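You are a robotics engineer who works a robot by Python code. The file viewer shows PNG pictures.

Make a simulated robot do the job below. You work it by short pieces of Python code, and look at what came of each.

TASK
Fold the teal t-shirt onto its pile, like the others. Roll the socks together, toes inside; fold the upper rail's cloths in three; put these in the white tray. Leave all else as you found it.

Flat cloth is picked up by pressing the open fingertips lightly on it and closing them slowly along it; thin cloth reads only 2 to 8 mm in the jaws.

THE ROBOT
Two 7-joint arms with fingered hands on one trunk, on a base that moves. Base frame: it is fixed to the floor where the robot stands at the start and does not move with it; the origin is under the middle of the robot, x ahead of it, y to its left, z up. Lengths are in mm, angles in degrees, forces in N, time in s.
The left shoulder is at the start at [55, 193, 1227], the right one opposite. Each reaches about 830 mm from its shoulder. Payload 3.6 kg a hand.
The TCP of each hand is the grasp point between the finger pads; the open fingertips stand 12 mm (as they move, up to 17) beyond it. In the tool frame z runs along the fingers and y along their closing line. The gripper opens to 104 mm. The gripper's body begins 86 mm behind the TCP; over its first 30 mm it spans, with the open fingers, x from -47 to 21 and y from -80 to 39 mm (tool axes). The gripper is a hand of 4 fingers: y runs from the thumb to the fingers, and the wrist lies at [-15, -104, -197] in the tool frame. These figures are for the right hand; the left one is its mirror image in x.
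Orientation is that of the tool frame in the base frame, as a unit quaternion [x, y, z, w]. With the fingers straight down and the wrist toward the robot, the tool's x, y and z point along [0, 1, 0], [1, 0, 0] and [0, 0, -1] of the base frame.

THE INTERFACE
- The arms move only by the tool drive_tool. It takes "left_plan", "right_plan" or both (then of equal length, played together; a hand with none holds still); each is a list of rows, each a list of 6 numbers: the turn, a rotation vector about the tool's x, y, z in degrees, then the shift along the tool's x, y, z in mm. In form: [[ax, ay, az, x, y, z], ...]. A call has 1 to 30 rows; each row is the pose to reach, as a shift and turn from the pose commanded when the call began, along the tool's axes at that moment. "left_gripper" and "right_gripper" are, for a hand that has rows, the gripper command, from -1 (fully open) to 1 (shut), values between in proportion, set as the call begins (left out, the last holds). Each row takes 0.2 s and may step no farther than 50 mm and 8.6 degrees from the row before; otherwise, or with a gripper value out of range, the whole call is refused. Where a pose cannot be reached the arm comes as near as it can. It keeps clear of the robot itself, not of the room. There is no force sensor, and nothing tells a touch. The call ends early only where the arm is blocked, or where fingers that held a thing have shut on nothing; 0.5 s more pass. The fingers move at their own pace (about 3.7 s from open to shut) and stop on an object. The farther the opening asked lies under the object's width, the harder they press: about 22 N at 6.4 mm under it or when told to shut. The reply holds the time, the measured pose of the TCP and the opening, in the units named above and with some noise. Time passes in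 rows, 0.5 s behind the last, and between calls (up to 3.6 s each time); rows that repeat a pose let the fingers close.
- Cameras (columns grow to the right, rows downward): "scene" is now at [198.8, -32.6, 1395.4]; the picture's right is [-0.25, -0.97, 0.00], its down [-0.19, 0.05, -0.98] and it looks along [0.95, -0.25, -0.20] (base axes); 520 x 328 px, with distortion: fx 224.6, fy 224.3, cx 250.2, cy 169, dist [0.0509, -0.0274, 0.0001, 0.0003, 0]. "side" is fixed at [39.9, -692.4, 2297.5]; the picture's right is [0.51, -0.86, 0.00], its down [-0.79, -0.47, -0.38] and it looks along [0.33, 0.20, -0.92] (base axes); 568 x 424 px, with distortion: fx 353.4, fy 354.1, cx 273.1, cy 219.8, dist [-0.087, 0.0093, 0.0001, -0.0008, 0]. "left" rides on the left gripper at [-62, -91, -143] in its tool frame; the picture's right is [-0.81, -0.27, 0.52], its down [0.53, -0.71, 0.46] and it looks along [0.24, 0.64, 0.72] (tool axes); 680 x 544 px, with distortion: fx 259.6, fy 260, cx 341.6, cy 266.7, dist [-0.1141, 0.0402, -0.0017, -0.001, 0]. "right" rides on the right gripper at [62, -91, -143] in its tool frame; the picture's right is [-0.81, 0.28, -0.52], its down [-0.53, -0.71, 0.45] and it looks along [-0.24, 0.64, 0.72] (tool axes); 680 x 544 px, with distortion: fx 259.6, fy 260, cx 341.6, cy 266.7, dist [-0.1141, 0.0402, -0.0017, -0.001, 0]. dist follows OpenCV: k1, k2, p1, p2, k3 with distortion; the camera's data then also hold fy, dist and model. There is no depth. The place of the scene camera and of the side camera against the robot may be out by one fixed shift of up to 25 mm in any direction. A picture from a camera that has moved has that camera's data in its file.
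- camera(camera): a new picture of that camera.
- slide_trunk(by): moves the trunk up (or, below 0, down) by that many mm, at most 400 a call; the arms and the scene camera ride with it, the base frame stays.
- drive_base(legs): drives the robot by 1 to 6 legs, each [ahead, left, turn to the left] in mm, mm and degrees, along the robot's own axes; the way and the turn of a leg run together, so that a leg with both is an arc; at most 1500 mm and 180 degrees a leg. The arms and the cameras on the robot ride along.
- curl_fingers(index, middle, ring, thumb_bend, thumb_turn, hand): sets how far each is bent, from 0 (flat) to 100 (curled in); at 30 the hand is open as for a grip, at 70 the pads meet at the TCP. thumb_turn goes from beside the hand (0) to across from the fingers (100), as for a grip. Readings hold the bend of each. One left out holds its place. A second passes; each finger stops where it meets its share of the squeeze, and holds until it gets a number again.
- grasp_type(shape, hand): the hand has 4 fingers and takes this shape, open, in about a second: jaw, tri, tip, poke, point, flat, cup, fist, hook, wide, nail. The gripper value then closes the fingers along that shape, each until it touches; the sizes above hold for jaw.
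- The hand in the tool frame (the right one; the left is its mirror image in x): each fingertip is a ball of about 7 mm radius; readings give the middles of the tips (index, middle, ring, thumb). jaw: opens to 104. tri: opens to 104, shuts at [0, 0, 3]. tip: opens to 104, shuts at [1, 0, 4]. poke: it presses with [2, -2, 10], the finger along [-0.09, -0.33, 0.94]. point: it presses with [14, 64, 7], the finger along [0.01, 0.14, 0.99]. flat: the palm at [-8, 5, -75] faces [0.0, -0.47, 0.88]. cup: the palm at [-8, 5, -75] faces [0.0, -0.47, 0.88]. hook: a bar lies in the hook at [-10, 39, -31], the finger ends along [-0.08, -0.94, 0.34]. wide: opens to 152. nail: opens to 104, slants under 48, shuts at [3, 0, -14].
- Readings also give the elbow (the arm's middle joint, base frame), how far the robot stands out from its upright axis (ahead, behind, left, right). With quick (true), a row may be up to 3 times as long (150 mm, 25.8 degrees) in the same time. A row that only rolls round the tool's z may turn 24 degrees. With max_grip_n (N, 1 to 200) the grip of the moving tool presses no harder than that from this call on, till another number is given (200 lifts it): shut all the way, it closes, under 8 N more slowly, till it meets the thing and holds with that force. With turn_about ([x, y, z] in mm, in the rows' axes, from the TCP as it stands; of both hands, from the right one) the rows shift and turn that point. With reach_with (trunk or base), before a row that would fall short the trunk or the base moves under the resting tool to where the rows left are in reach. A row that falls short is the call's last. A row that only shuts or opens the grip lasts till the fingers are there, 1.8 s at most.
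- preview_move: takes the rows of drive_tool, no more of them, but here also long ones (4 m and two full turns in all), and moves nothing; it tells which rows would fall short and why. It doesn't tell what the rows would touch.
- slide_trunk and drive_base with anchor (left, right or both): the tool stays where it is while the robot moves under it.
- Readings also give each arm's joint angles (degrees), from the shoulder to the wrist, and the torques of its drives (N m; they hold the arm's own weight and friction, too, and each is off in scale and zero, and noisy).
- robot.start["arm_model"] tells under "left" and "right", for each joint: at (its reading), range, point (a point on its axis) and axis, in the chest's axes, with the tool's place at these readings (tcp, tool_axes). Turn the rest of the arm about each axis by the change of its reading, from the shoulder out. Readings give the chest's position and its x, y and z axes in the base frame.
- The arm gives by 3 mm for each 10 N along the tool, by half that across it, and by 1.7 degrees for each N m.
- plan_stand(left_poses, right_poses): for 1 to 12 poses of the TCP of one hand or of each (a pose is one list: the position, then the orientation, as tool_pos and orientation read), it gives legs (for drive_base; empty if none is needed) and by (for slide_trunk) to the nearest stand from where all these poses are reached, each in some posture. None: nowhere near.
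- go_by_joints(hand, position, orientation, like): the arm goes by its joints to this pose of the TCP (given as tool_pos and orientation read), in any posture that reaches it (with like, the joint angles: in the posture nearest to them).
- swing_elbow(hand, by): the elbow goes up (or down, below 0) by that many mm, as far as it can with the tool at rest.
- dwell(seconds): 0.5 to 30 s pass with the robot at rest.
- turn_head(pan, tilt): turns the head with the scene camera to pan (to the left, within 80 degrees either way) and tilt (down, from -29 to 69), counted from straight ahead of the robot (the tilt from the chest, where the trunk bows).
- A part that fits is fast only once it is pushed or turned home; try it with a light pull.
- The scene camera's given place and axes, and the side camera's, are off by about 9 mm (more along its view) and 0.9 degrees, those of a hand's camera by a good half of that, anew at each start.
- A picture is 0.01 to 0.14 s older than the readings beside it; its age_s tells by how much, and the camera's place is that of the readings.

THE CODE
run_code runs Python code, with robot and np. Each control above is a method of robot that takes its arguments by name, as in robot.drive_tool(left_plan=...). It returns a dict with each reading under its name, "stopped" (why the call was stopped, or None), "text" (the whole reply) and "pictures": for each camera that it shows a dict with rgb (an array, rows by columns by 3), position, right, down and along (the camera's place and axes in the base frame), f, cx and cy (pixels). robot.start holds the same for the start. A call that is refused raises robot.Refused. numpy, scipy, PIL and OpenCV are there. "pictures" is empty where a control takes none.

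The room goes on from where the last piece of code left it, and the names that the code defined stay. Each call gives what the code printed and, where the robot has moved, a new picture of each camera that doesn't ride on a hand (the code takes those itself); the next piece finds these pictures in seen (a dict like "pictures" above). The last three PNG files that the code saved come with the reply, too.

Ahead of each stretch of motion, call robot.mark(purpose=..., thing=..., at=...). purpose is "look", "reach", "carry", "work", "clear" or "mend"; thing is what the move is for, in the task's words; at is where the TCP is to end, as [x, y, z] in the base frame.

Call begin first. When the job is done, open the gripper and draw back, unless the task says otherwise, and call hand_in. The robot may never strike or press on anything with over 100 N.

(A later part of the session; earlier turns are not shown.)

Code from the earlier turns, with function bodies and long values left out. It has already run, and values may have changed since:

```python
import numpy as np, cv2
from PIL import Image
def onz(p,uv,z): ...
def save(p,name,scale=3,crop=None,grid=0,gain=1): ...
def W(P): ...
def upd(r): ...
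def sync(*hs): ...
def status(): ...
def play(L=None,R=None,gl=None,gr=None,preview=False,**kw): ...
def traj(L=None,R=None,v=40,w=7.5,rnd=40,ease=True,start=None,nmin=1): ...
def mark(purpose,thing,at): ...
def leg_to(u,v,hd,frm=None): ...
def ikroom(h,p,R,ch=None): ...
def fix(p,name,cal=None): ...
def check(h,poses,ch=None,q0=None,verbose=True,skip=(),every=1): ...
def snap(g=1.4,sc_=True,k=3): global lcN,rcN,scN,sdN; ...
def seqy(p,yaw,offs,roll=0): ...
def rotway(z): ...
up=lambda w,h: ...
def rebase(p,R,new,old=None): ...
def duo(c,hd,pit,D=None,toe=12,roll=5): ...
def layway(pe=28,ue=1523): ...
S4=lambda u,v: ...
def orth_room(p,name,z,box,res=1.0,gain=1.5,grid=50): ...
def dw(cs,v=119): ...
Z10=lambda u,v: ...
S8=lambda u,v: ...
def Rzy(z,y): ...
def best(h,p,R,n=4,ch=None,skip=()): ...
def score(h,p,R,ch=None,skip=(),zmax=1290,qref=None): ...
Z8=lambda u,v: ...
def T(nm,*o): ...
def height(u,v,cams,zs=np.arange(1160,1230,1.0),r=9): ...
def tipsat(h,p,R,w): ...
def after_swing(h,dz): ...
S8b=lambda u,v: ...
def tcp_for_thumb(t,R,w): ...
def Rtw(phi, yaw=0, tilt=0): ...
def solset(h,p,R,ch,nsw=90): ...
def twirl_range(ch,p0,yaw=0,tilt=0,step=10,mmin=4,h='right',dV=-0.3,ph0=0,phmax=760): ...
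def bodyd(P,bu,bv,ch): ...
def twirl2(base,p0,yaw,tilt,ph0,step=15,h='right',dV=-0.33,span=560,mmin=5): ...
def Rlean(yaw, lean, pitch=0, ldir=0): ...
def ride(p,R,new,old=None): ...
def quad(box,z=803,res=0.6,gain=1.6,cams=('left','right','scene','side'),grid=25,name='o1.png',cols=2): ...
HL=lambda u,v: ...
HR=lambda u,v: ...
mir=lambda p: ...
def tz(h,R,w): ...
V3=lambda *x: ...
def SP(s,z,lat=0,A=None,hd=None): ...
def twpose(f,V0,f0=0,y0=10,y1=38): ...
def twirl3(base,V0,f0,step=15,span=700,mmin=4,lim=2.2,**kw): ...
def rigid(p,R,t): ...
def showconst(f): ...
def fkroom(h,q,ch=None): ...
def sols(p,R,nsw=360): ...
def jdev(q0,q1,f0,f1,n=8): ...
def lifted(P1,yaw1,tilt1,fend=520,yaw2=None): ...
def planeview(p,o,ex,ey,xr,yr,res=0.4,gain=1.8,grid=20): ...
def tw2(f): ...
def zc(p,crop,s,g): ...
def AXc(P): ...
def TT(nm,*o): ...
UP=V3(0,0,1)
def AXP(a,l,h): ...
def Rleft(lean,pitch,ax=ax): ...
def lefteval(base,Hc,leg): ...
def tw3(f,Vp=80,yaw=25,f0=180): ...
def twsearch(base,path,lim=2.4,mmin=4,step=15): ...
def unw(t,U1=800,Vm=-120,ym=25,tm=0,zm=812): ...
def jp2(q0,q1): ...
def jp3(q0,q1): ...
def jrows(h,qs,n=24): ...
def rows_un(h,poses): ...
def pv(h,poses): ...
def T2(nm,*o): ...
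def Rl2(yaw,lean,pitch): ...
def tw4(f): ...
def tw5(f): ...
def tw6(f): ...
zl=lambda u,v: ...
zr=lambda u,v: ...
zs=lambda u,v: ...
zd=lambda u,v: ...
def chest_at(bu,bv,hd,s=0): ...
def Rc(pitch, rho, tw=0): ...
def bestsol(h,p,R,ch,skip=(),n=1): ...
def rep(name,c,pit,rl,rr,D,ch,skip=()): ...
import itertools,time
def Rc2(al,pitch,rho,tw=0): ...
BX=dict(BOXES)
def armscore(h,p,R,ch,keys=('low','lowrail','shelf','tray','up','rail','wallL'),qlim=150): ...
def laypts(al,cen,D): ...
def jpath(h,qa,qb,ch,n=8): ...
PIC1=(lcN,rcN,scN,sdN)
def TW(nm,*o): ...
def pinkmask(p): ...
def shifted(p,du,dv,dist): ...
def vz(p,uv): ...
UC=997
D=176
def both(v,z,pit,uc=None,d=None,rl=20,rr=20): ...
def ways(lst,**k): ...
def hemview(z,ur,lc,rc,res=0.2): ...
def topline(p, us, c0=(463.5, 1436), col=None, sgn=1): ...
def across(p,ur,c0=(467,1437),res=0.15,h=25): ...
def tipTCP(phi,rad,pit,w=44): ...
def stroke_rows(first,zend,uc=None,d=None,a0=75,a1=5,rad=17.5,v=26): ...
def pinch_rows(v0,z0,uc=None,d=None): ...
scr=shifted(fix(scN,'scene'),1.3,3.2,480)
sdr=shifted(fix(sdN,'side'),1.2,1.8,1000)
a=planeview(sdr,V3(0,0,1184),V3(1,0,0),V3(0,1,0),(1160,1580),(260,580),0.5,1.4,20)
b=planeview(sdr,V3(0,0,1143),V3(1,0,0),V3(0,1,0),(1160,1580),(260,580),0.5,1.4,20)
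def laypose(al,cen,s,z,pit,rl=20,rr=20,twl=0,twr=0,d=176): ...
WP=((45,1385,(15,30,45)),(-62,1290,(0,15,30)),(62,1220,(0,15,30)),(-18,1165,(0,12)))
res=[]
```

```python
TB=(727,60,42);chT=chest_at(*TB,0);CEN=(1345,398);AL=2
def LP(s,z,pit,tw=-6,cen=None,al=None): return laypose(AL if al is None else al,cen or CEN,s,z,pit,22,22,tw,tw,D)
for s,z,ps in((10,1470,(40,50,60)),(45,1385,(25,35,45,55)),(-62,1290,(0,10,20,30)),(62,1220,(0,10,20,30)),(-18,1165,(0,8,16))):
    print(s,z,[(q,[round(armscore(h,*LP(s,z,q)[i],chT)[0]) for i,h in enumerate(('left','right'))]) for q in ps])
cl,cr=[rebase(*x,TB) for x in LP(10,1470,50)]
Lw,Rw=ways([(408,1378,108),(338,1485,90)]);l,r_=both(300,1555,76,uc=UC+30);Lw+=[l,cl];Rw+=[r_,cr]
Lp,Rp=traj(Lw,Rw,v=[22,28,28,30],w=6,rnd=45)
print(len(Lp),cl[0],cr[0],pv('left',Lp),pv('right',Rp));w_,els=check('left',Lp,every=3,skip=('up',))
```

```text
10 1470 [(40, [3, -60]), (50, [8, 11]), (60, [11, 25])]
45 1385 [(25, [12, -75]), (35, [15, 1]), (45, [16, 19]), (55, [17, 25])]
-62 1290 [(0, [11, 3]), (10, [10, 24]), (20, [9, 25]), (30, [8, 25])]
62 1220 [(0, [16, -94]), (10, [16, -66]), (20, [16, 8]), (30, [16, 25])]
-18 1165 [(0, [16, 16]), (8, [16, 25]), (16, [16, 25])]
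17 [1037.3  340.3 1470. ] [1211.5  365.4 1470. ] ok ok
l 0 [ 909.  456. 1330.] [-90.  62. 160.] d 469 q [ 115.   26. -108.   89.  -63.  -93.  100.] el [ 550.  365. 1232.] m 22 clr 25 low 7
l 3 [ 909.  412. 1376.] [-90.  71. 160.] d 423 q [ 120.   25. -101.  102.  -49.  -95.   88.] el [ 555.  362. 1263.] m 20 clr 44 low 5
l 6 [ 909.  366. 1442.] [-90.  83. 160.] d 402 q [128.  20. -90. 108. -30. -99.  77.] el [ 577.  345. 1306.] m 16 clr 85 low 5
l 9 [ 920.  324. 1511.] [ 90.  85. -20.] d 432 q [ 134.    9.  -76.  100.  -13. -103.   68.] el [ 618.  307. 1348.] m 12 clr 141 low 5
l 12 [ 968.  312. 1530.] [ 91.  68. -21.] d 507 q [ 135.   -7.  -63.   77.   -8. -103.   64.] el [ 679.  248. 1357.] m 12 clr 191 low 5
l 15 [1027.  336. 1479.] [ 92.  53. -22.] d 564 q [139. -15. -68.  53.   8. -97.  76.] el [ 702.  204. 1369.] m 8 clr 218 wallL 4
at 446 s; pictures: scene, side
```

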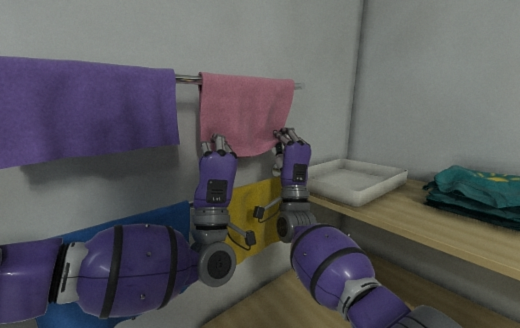

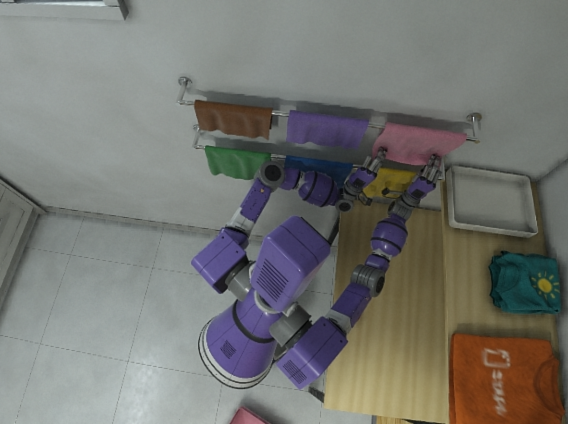

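```python
def pulloff(uc,base):
    cl,cr=[rebase(*x,TB) for x in LP(10,1470,55)]
    Lw,Rw=ways([(408,1378,108),(335,1490,92)],uc=uc);l,r_=both(278,1575,80,uc=uc+22);Lw+=[l,cl];Rw+=[r_,cr]
    return traj(Lw,Rw,v=[22,28,26,30],w=6,rnd=25)
Lp,Rp=pulloff(UC,None)
print(len(Lp),max(np.hypot(p[1]-469.5,p[2]-1437) for p,R in Lp))
a,b=pv('left',Lp),pv('right',Rp);print(a,b)
if a==b=='ok':
    mark('carry','upper rail cloth (pink)',Rp[-1][0])
    r=play(Lp,Rp)
    status();snap()
```

```text
19 226.03454042699795
ok ok
t 450.6 stopped: None base [577.5 -99.1  52.2] chest [ 601.4  -67.2 1234.7] pitch 22.5 trunk [-456.0, 81.0] out [770.0, 260.0, 260.0, 390.0]
  left [1037.1  340.2 1469.2] [ 92.1  55.1 -22. ] w 0.0 elbow [ 690.4  196.8 1394. ] q [146.3, -13.6, -86.2, 52.6, 24.8, -92.5, 86.5] cmd-meas [0.2 0.1 0.8]
  right [1211.3  366.3 1470. ] [ 92.3  54.9 -21.8] w 0.0 elbow [1017.1    6.  1286. ] q [118.4, 18.4, -13.7, 46.8, 54.2, -52.5, -33.7] cmd-meas [ 0.2 -0.9  0. ]
at 456 s; pictures: scene, side, h.png, scene.png
```

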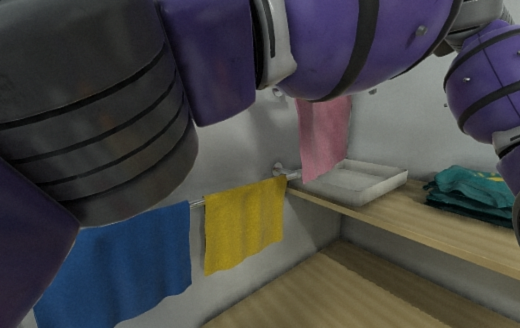

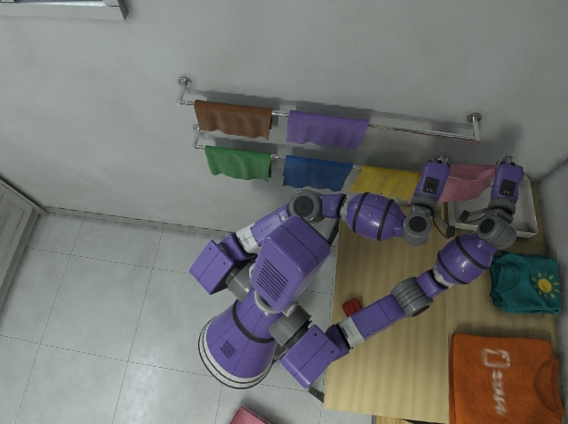

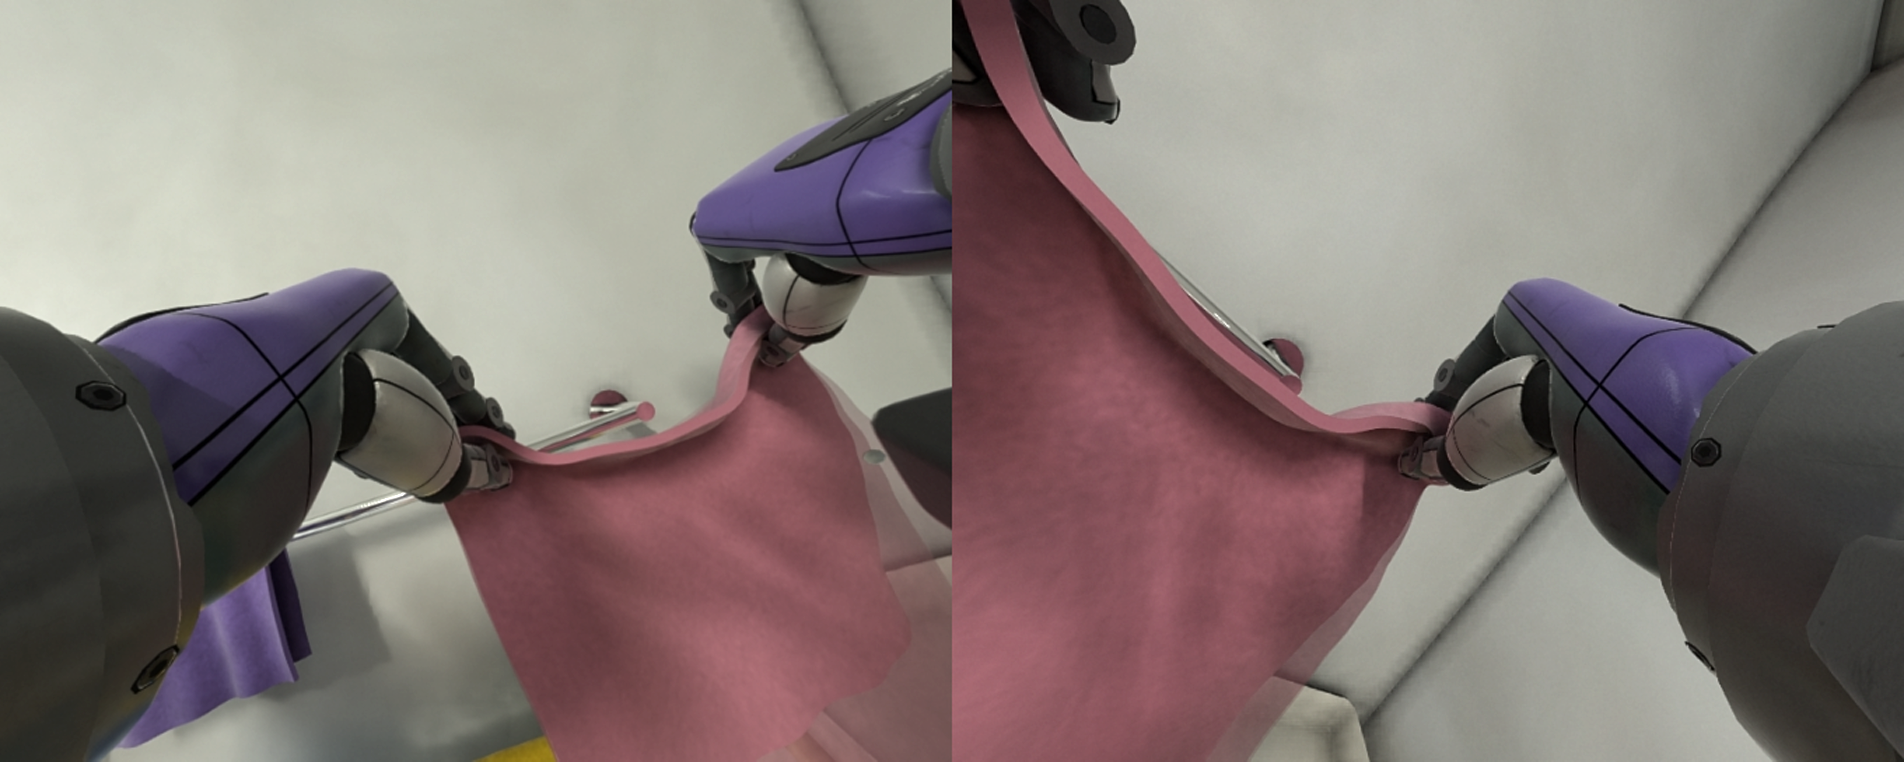

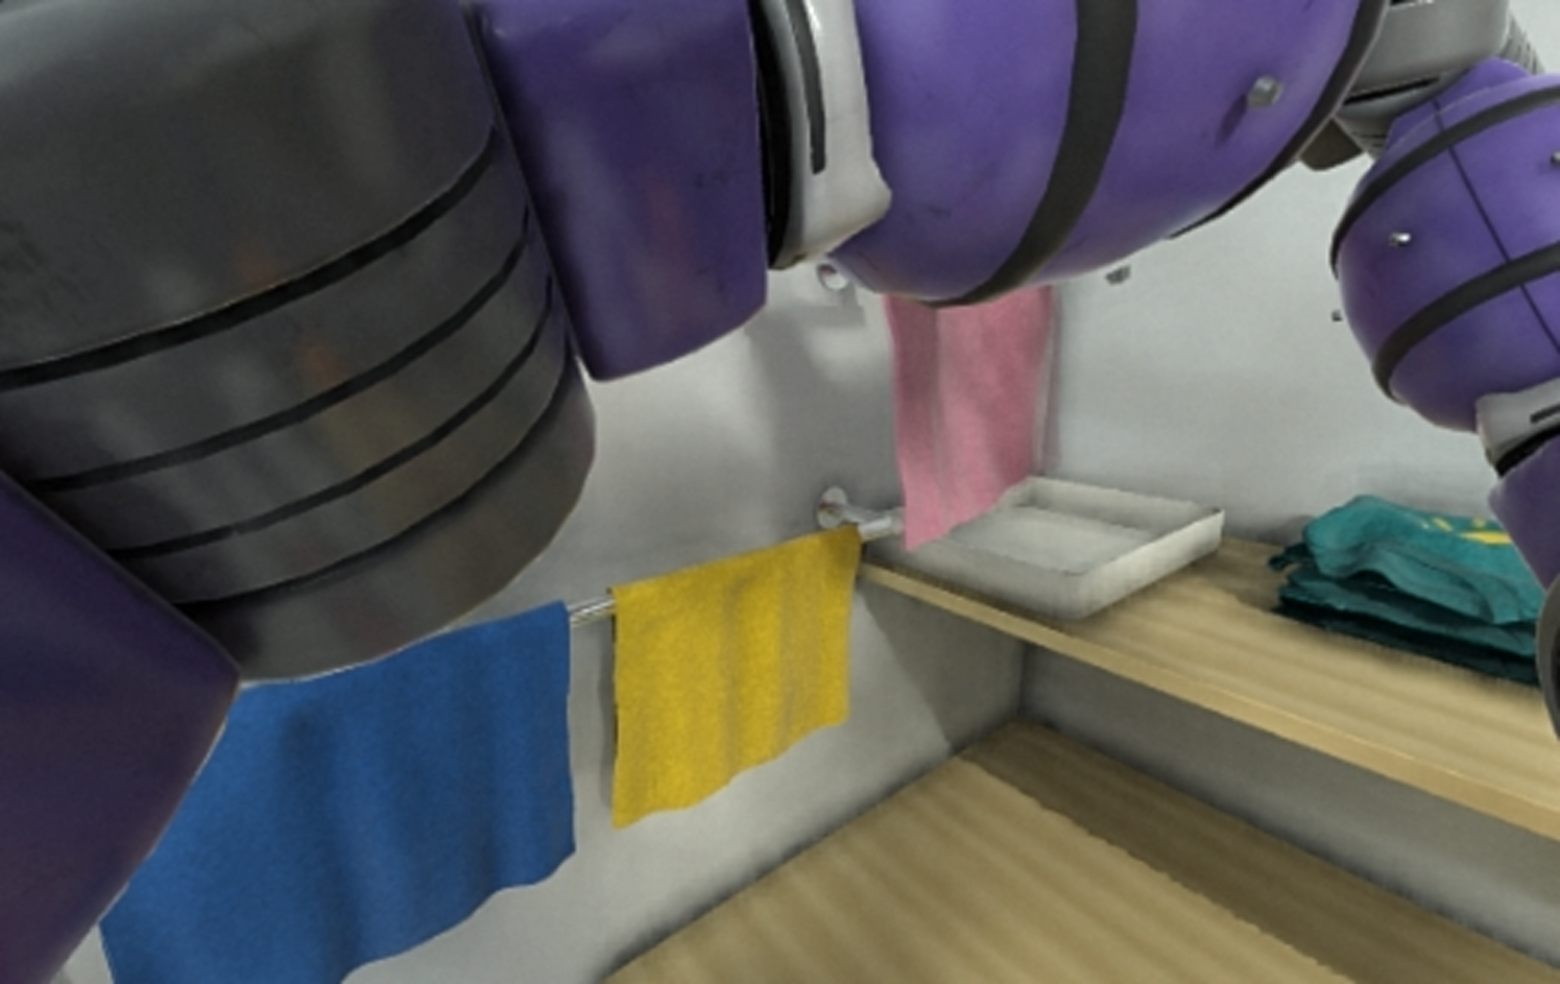

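```python
mark('carry','upper rail cloth (pink)',LP(10,1470,55)[1][0])
r=upd(robot.drive_base(legs=[leg_to(*TB)]));sync()
status();snap(k=1)
```

```text
t 458.7 stopped: None base [729.3  60.2  42.1] chest [ 754.1   86.9 1234.6] pitch 22.5 trunk [-456.0, 81.0] out [770.0, 260.0, 260.0, 390.0]
  left [1255.6  410.5 1468.4] [ 81.6  55.1 -21.8] w 0.0 elbow [ 887.5  331.1 1393. ] q [146.3, -13.5, -86.2, 52.7, 24.6, -92.5, 86.5] cmd-meas [0. 0. 0.]
  right [1431.2  404.8 1469.1] [ 82.   54.9 -21.8] w 0.0 elbow [1175.8   84.8 1285. ] q [118.3, 18.4, -13.7, 47.2, 54.1, -52.6, -33.5] cmd-meas [0. 0. 0.]
at 460 s; pictures: scene, side, h.png, scene.png
```

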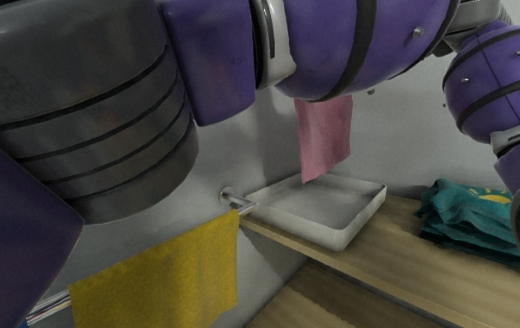

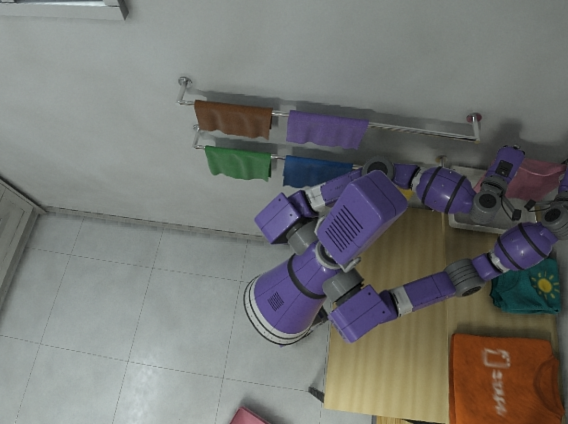

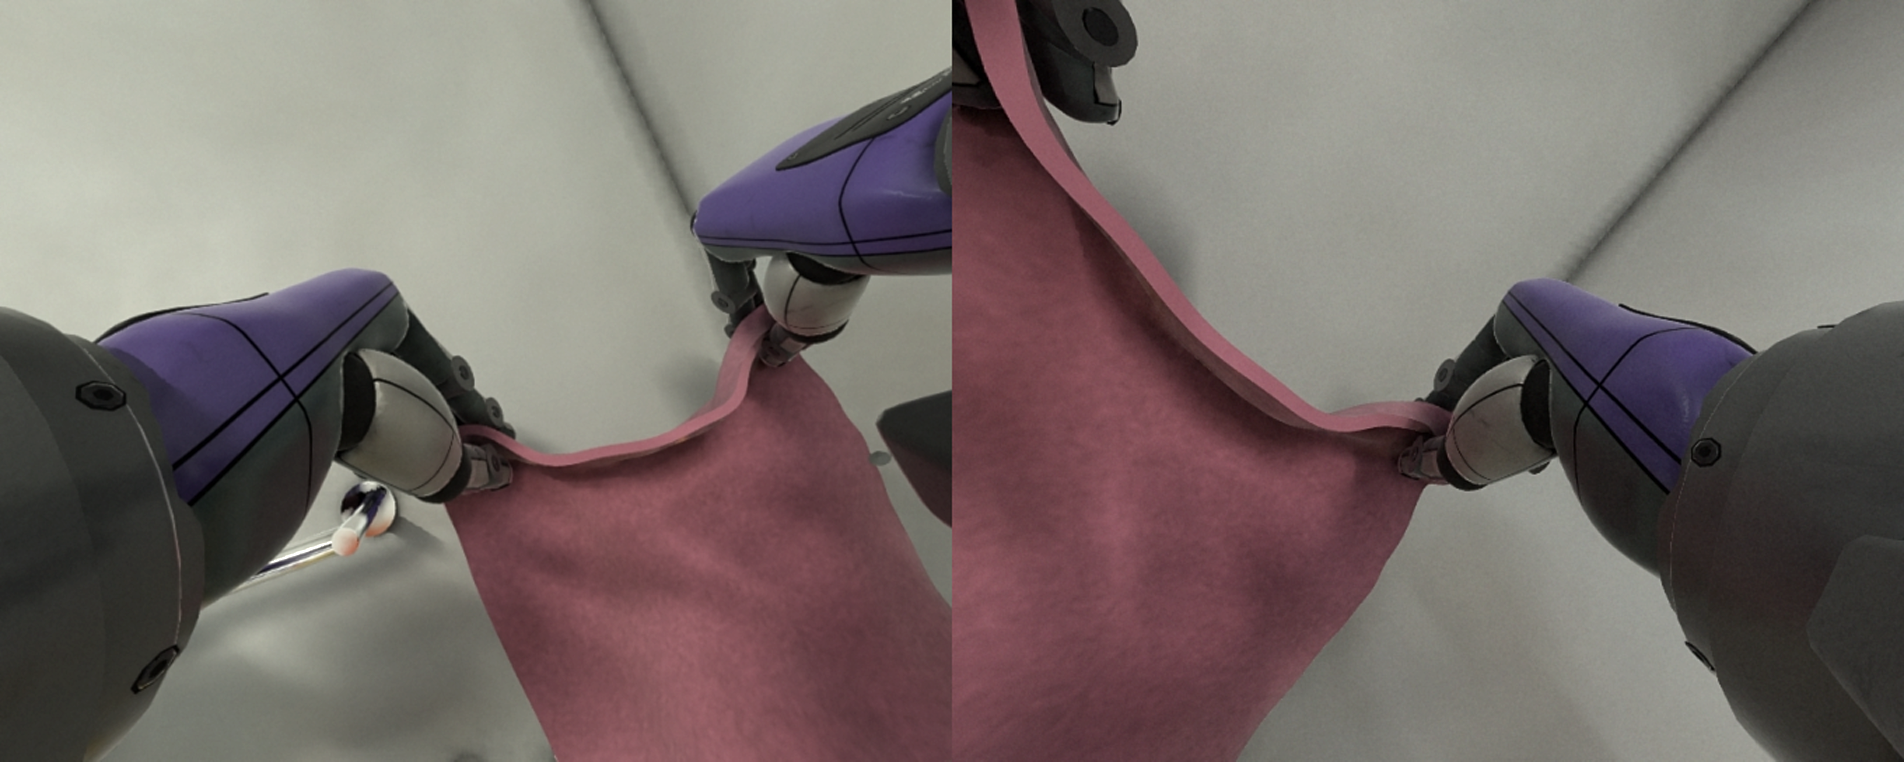

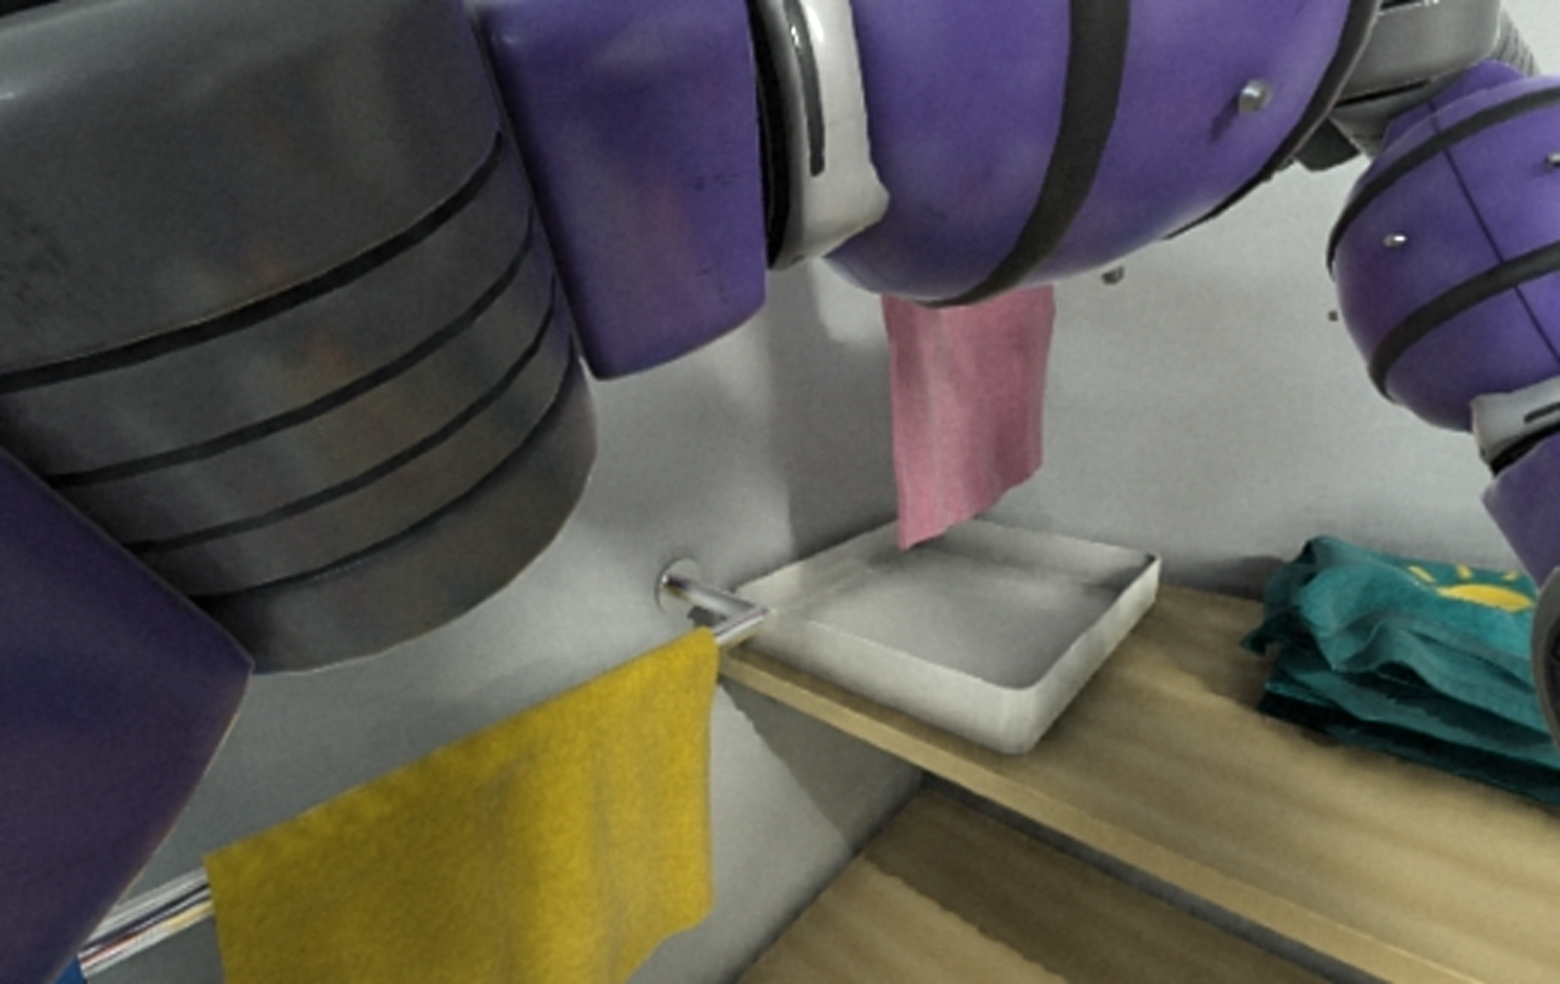

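```python
snap(k=1,sc_=False)
def SC(p=None): return shifted(fix(p or scN,'scene'),1.3,3.2,480)
def SD(p=None): return shifted(fix(p or sdN,'side'),1.2,1.8,1000)
sc5,lc5,rc5=SC(),fix(lcN,'left'),fix(rcN,'right')
o=V3(0,452,0);ex=V3(1,-0.033,0)
ims=[planeview(c,o,ex,UP,(1190,1500),(1200,1510),0.5,1.5,20) for c in(sc5,lc5,rc5)]
Image.fromarray(np.hstack(ims)).save('a.png')
print(W(onz(sc5,(1018/3,688/3),1186)),W(onz(sc5,(1157/3,555/3),1186)))
```

```text
[1208.9  312.  1186. ] [1502.8  307.9 1186. ]
at 460 s; pictures: h.png, a.png
```

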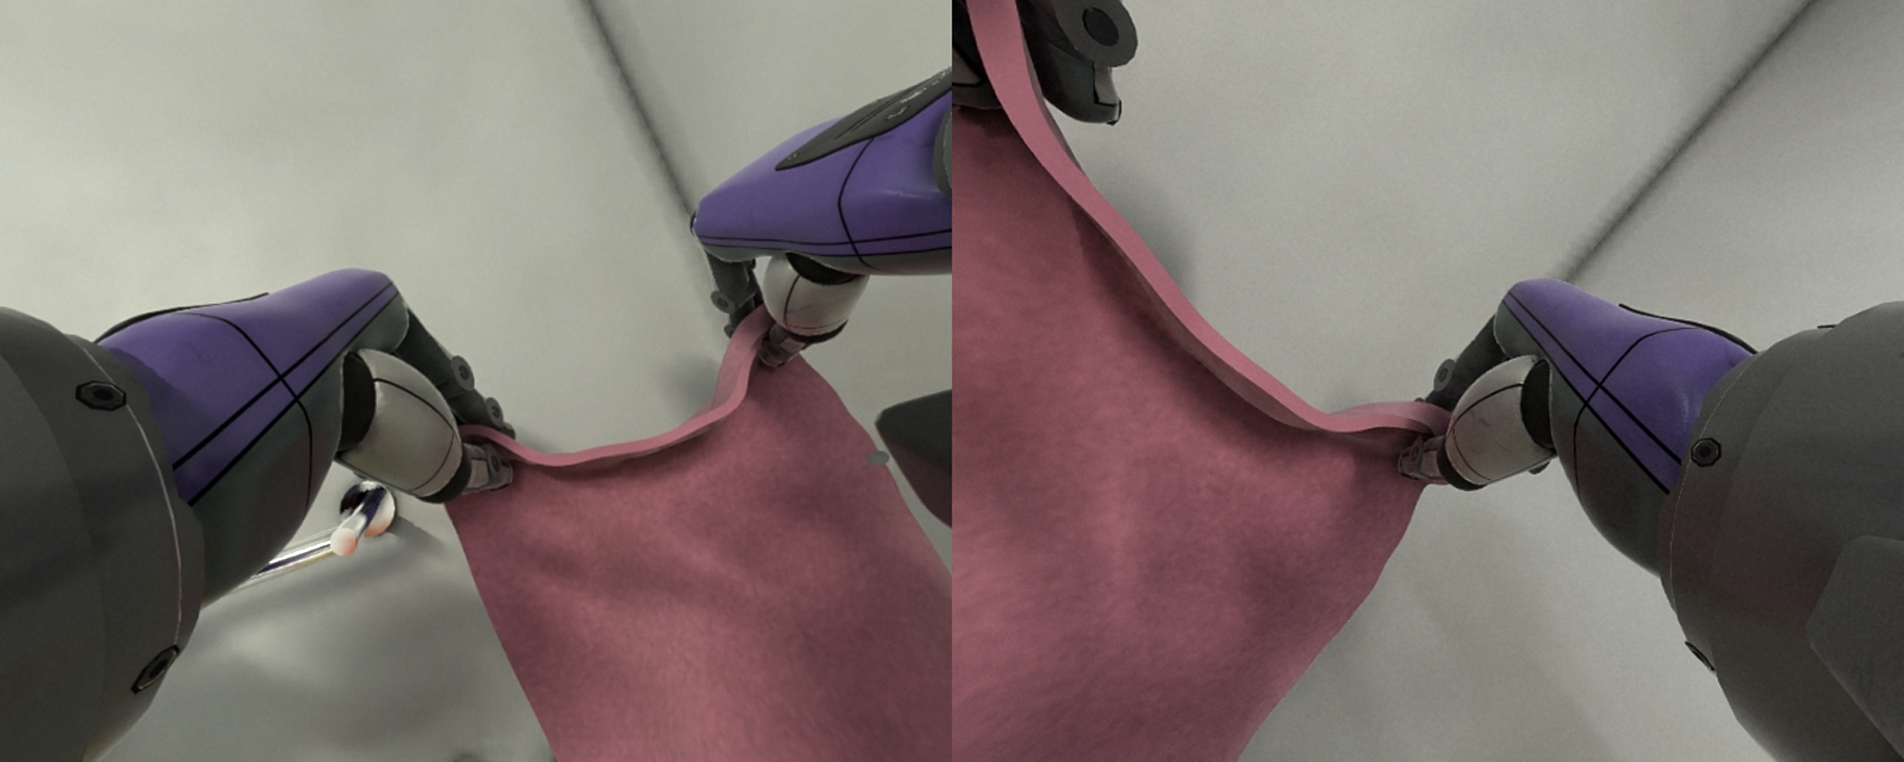

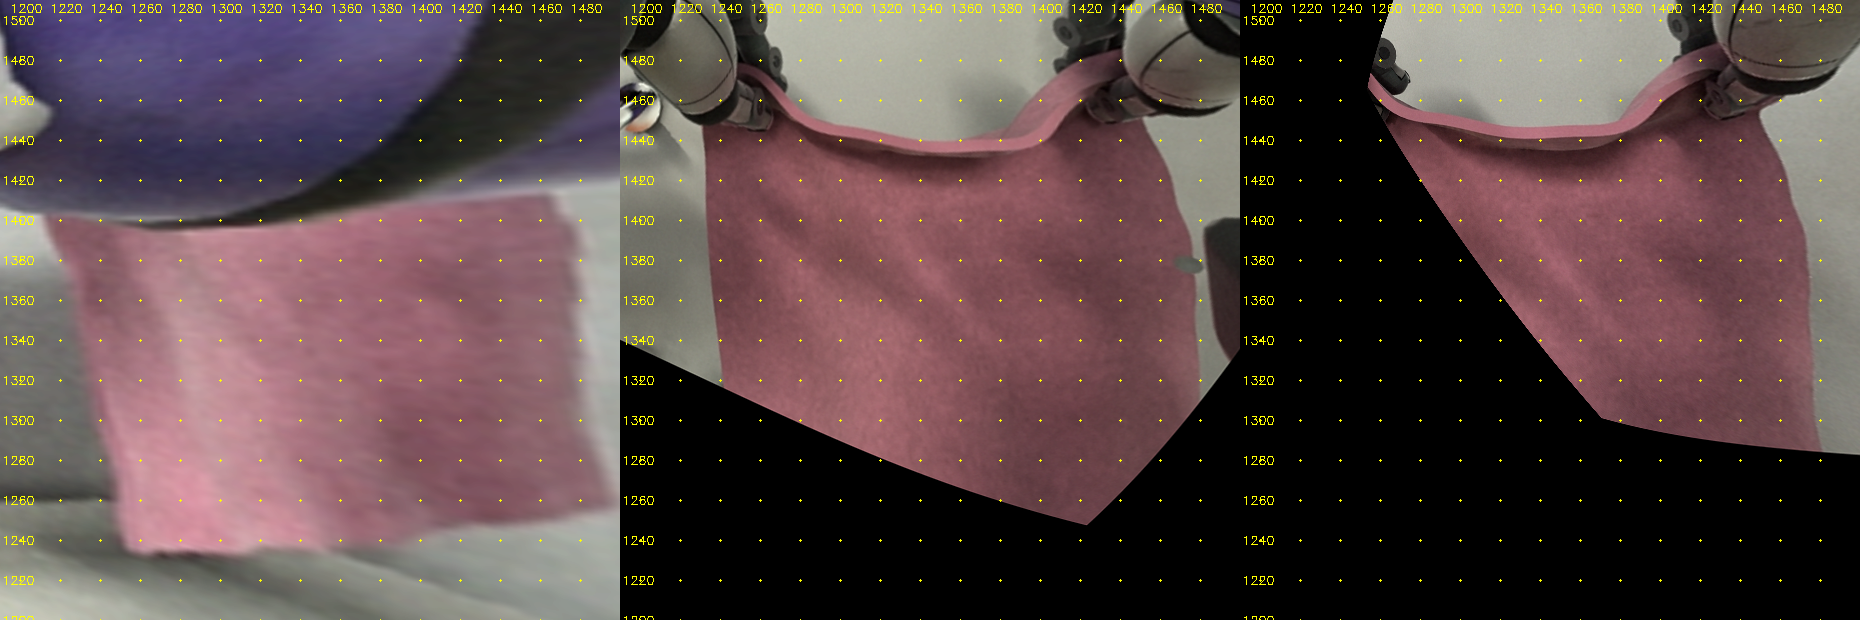

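```python
def lay(X,z,pit,dX=0,dz=0,Vb=439,z0=1145,uc=1345,d=178,tw=-6):
    # X: toward the robot from the far edge; dX,dz: extra for the right hand
    v=Vb-X-5*np.sin(np.radians(pit))
    R=Rc2(2,pit,22,tw)
    return (V3(uc-d/2,v+1,z0+z),R),(V3(uc+d/2,v-1-dX,z0+z+dz),R)
def lways(lst,**k):
    x=[lay(*a,**k) for a in lst];return [a[0] for a in x],[a[1] for a in x]
s1=[(0,262,48,0,-12),(0,241,45,0,-12),(12,230,43,0,-12),(86,155,22,0,-12)]
s2=[(70,148,22,0,-12),(-1,77,24,0,-12)]
s3=[(20,70,20,-3,-12),(40,52,15,-7,-8),(55,34,11,-11,-2),(60,26,10,-12,0)]
Lp,Rp=traj(*lways(s1),v=[20,10,10,13],w=5,rnd=8)
La,Ra=traj(*lways(s1+s2+s3),v=22,w=6,rnd=8)
print(len(Lp),pv('left',Lp),pv('right',Rp),len(La),pv('left',La),pv('right',Ra))
w_,els=check('left',La,every=3,skip=('up','tray'));w_,els=check('right',Ra,every=3,skip=('up','tray'))
```

```text
17 row 15, 16, 17 (row 15: the arm would meet the other arm; short by 13.0 mm and 3.0 degrees; the last pose is in reach with the trunk moved by -50.0 mm; with reach_with th ok 20 row 10, 11 (row 10: the arm would meet the other arm; short by 18.0 mm and 4.0 degrees; another posture of the arm reaches the last pose; with reach_with the robot looks  ok
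l 0 [1256.  414. 1460.] [ 82.  54. -22.] d 561 q [146. -13. -87.  54.  25. -93.  87.] el [ 888.  337. 1391.] m 10 clr 134 wallL 4
l 3 [1256.  435. 1410.] [ 82.  48. -22.] d 550 q [138.  -9. -82.  60.  21. -96.  89.] el [ 893.  367. 1362.] m 14 clr 109 wallL 4
l 6 [1256.  408. 1357.] [ 82.  38. -22.] d 544 q [ 134.  -11.  -77.   62.   24. -102.   93.] el [ 903.  365. 1342.] m 12 clr 101 low 5
l 9 [1256.  363. 1311.] [ 82.  25. -22.] d 546 q [ 135.  -14.  -78.   61.   38. -105.  102.] el [ 909.  350. 1344.] m 9 clr 111 low 5
l 12 [1256.  394. 1267.] [ 82.  23. -22.] d 533 q [ 134.   -8.  -87.   67.   45. -100.  108.] el [ 897.  380. 1338.] m 15 clr 91 low 5
l 15 [1256.  434. 1221.] [ 82.  23. -22.] d 522 q [132.  -3. -95.  71.  46. -94. 113.] el [ 886.  407. 1327.] m 20 clr 48 low 4
l 18 [1256.  385. 1180.] [ 82.  11. -22.] d 523 q [130.  -5. -93.  71.  55. -94. 118.] el [ 895.  398. 1317.] m 18 clr 39 low 4
r 0 [1432.  409. 1459.] [ 82.  54. -22.] d 573 q [117.  18. -13.  48.  53. -53. -34.] el [1176.   88. 1280.] m 41 clr 90 shelf 5
r 3 [1434.  433. 1399.] [ 82.  48. -22.] d 570 q [112.  15.  -9.  49.  47. -55. -36.] el [1171.  105. 1253.] m 38 clr 63 shelf 5
r 6 [1434.  406. 1345.] [ 82.  38. -22.] d 558 q [107.  17.  -9.  55.  44. -66. -36.] el [1178.   95. 1229.] m 40 clr 38 shelf 5
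r 9 [1434.  361. 1299.] [ 82.  25. -22.] d 550 q [105.  20.  -9.  59.  41. -79. -38.] el [1185.   79. 1219.] m 36 clr 28 shelf 5
r 12 [1434.  392. 1255.] [ 82.  23. -22.] d 556 q [102.  15.  -7.  57.  36. -76. -40.] el [1173.  102. 1202.] m 38 clr 12 shelf 5
r 15 [1434.  432. 1209.] [ 82.  23. -22.] d 565 q [ 99.  10.  -5.  52.  31. -69. -42.] el [1159.  123. 1184.] m 33 clr 2 shelf 5
r 18 [1434.  394. 1178.] [ 82.  11. -22.] d 565 q [ 99.  11.  -5.  52.  27. -79. -44.] el [1162.  118. 1185.] m 34 clr 1 shelf 5
at 460 s; pictures: scene, side
```

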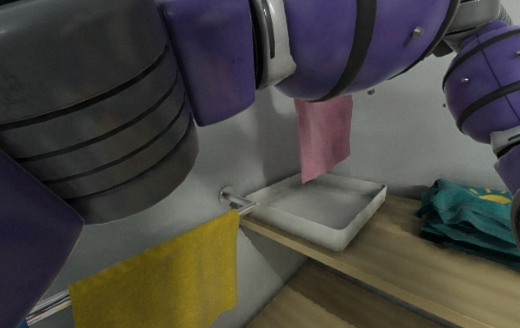

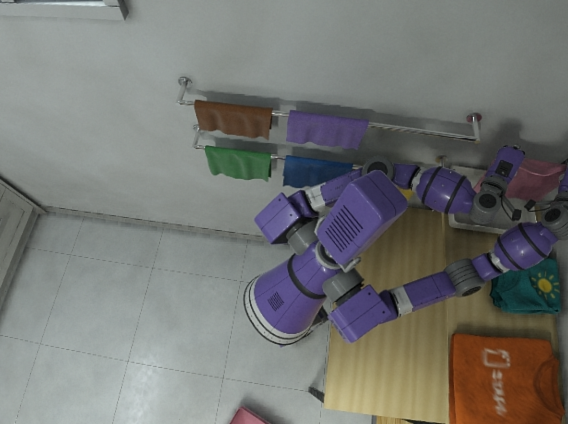

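```python
def pv2(L,R):
    idx=np.unique(np.linspace(0,len(L)-1,min(len(L),30)).round().astype(int))
    t=robot.preview_move(left_plan=rows_un('left',[L[i] for i in idx]),right_plan=rows_un('right',[R[i] for i in idx]))['text'].split('\n')[0]
    return 'ok' if 'every' in t else t[:260]
a,b=pv2(Lp,Rp),pv2(La,Ra);print(a,b)
def lookt():
    snap(k=1,sc_=False)
    a=zc(scN,(230,130,420,270),5,1.5);b=cv2.resize(zc(sdN,(430,140,568,250),6,1.3),(878,700))
    Image.fromarray(np.hstack([a[:700],b])).save('z.png')
if a=='ok':
    mark('work','upper rail cloth (pink)',Rp[-1][0])
    r=play(Lp,Rp);status();lookt()
```

```text
ok ok
t 464.2 stopped: None base [729.5  60.4  42.1] chest [ 753.7   86.6 1234.4] pitch 22.5 trunk [-456.0, 81.0] out [740.0, 260.0, 260.0, 410.0]
  left [1256.   351.3 1300.8] [ 82.1  22.3 -22. ] w 0.0 elbow [ 899.4  341.4 1368. ] q [140.8, -13.6, -88.1, 60.8, 52.8, -100.5, 108.3] cmd-meas [ 0.   0.8 -0.8]
  right [1433.6  349.1 1288.6] [ 82.1  22.1 -22. ] w 0.0 elbow [1195.7   49.4 1225. ] q [106.8, 27.0, -21.8, 60.2, 51.6, -76.5, -33.1] cmd-meas [ 0.4  1.  -0.6]
at 464 s; pictures: scene, side, h.png, z.png
```

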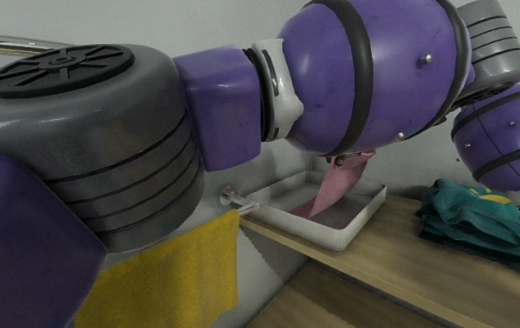

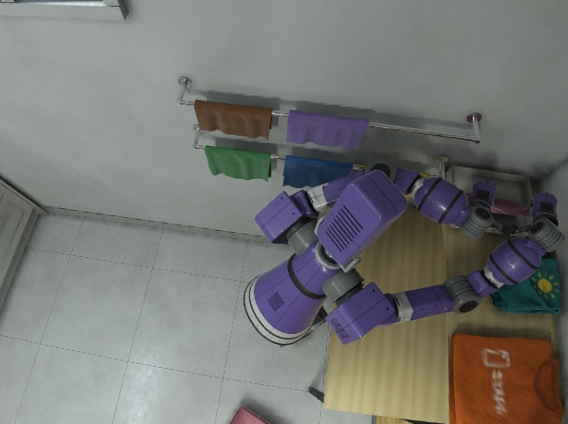

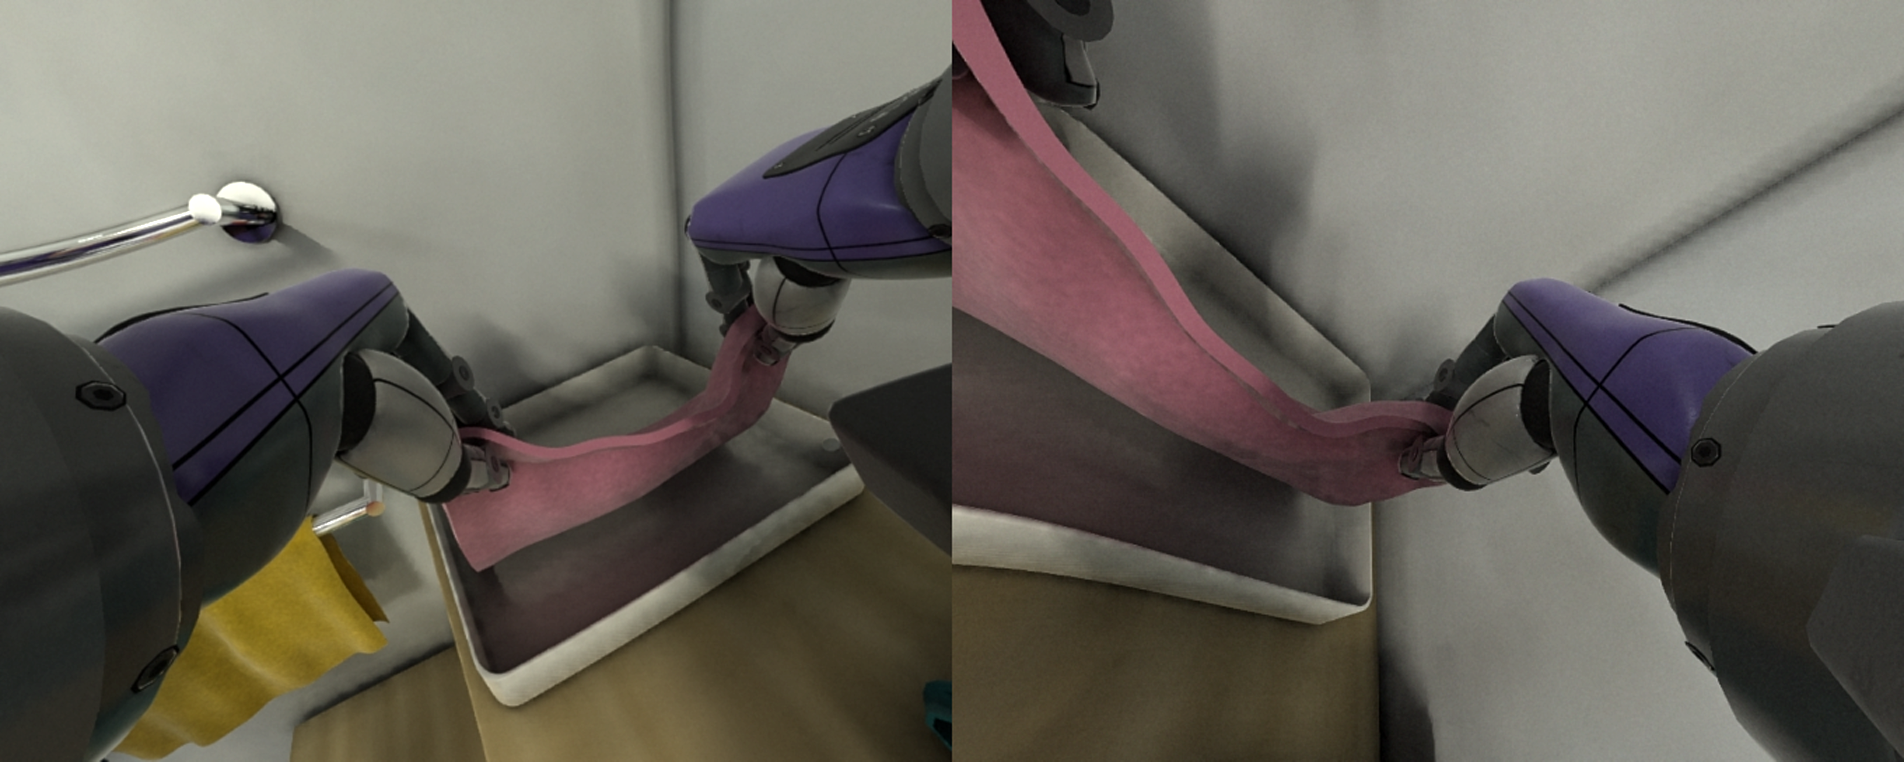

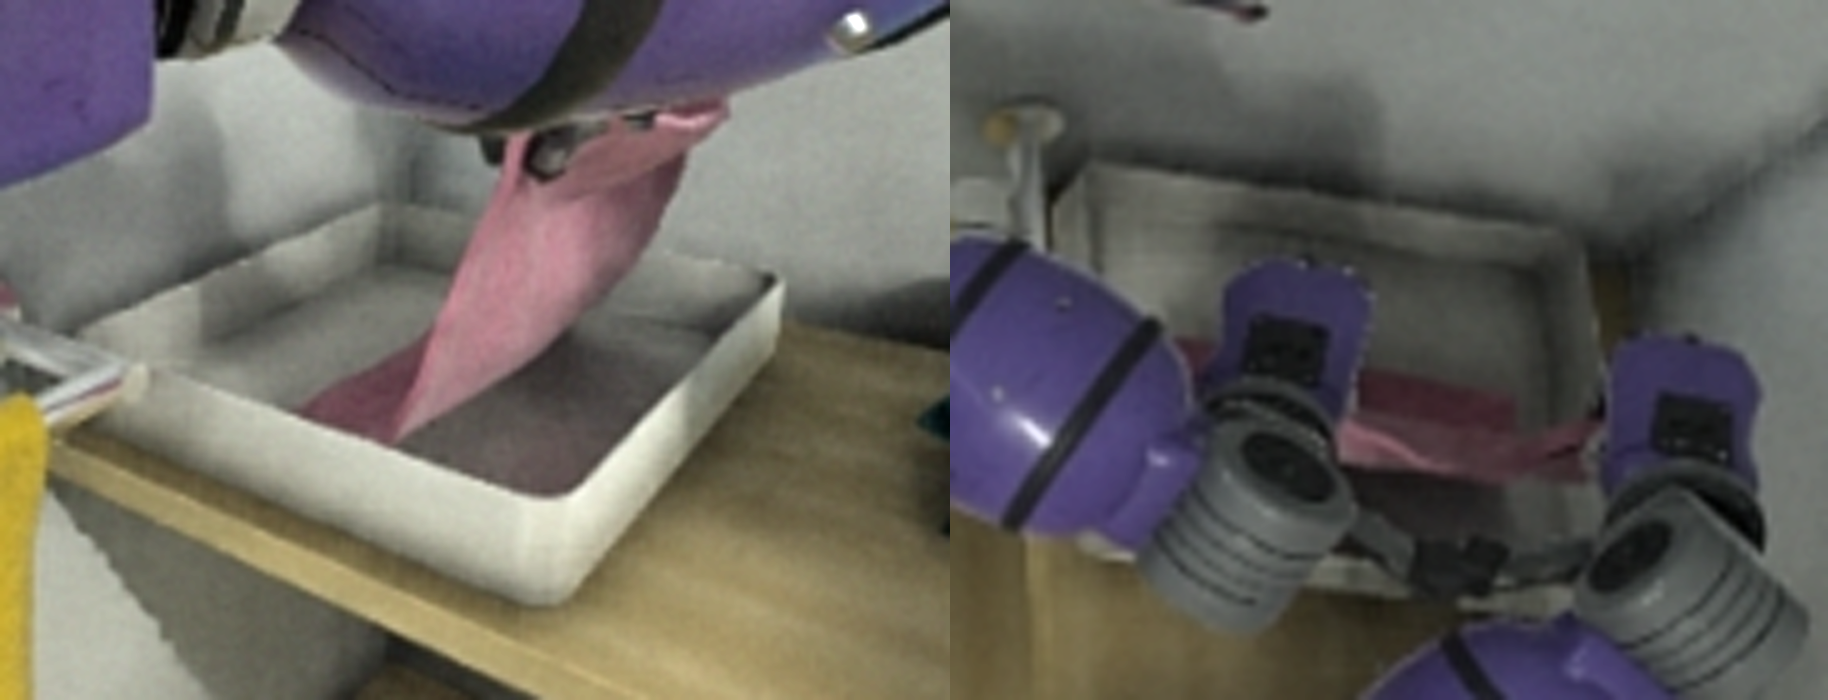

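```python
def trayviews(z=1148,prof=1232):
    s,d,l,r_=SC(),SD(),fix(lcN,'left'),fix(rcN,'right')
    top=[planeview(c,V3(0,0,z),V3(1,0,0),V3(0,1,0),(1190,1520),(300,500),0.5,g,20) for c,g in((d,1.5),(s,1.5),(l,1.8),(r_,1.8))]
    pr=planeview(s,V3(prof,0,0),V3(0,-1,0),UP,(-480,-320),(1130,1330),0.25,1.6,10)
    Image.fromarray(np.hstack([np.vstack([np.hstack(top[:2]),np.hstack(top[2:])]),pr])).save('a.png')
snap(k=4,sc_=False);trayviews()
TW('corner L',(SC(),(230+400/5,130+440/5)),(fix(lcN,'left'),(479/1.4,571/1.4)))
```

```text
corner L [1229.6  376.3 1176.4] err [0.2 0.2]
at 464 s; pictures: h.png, a.png
```

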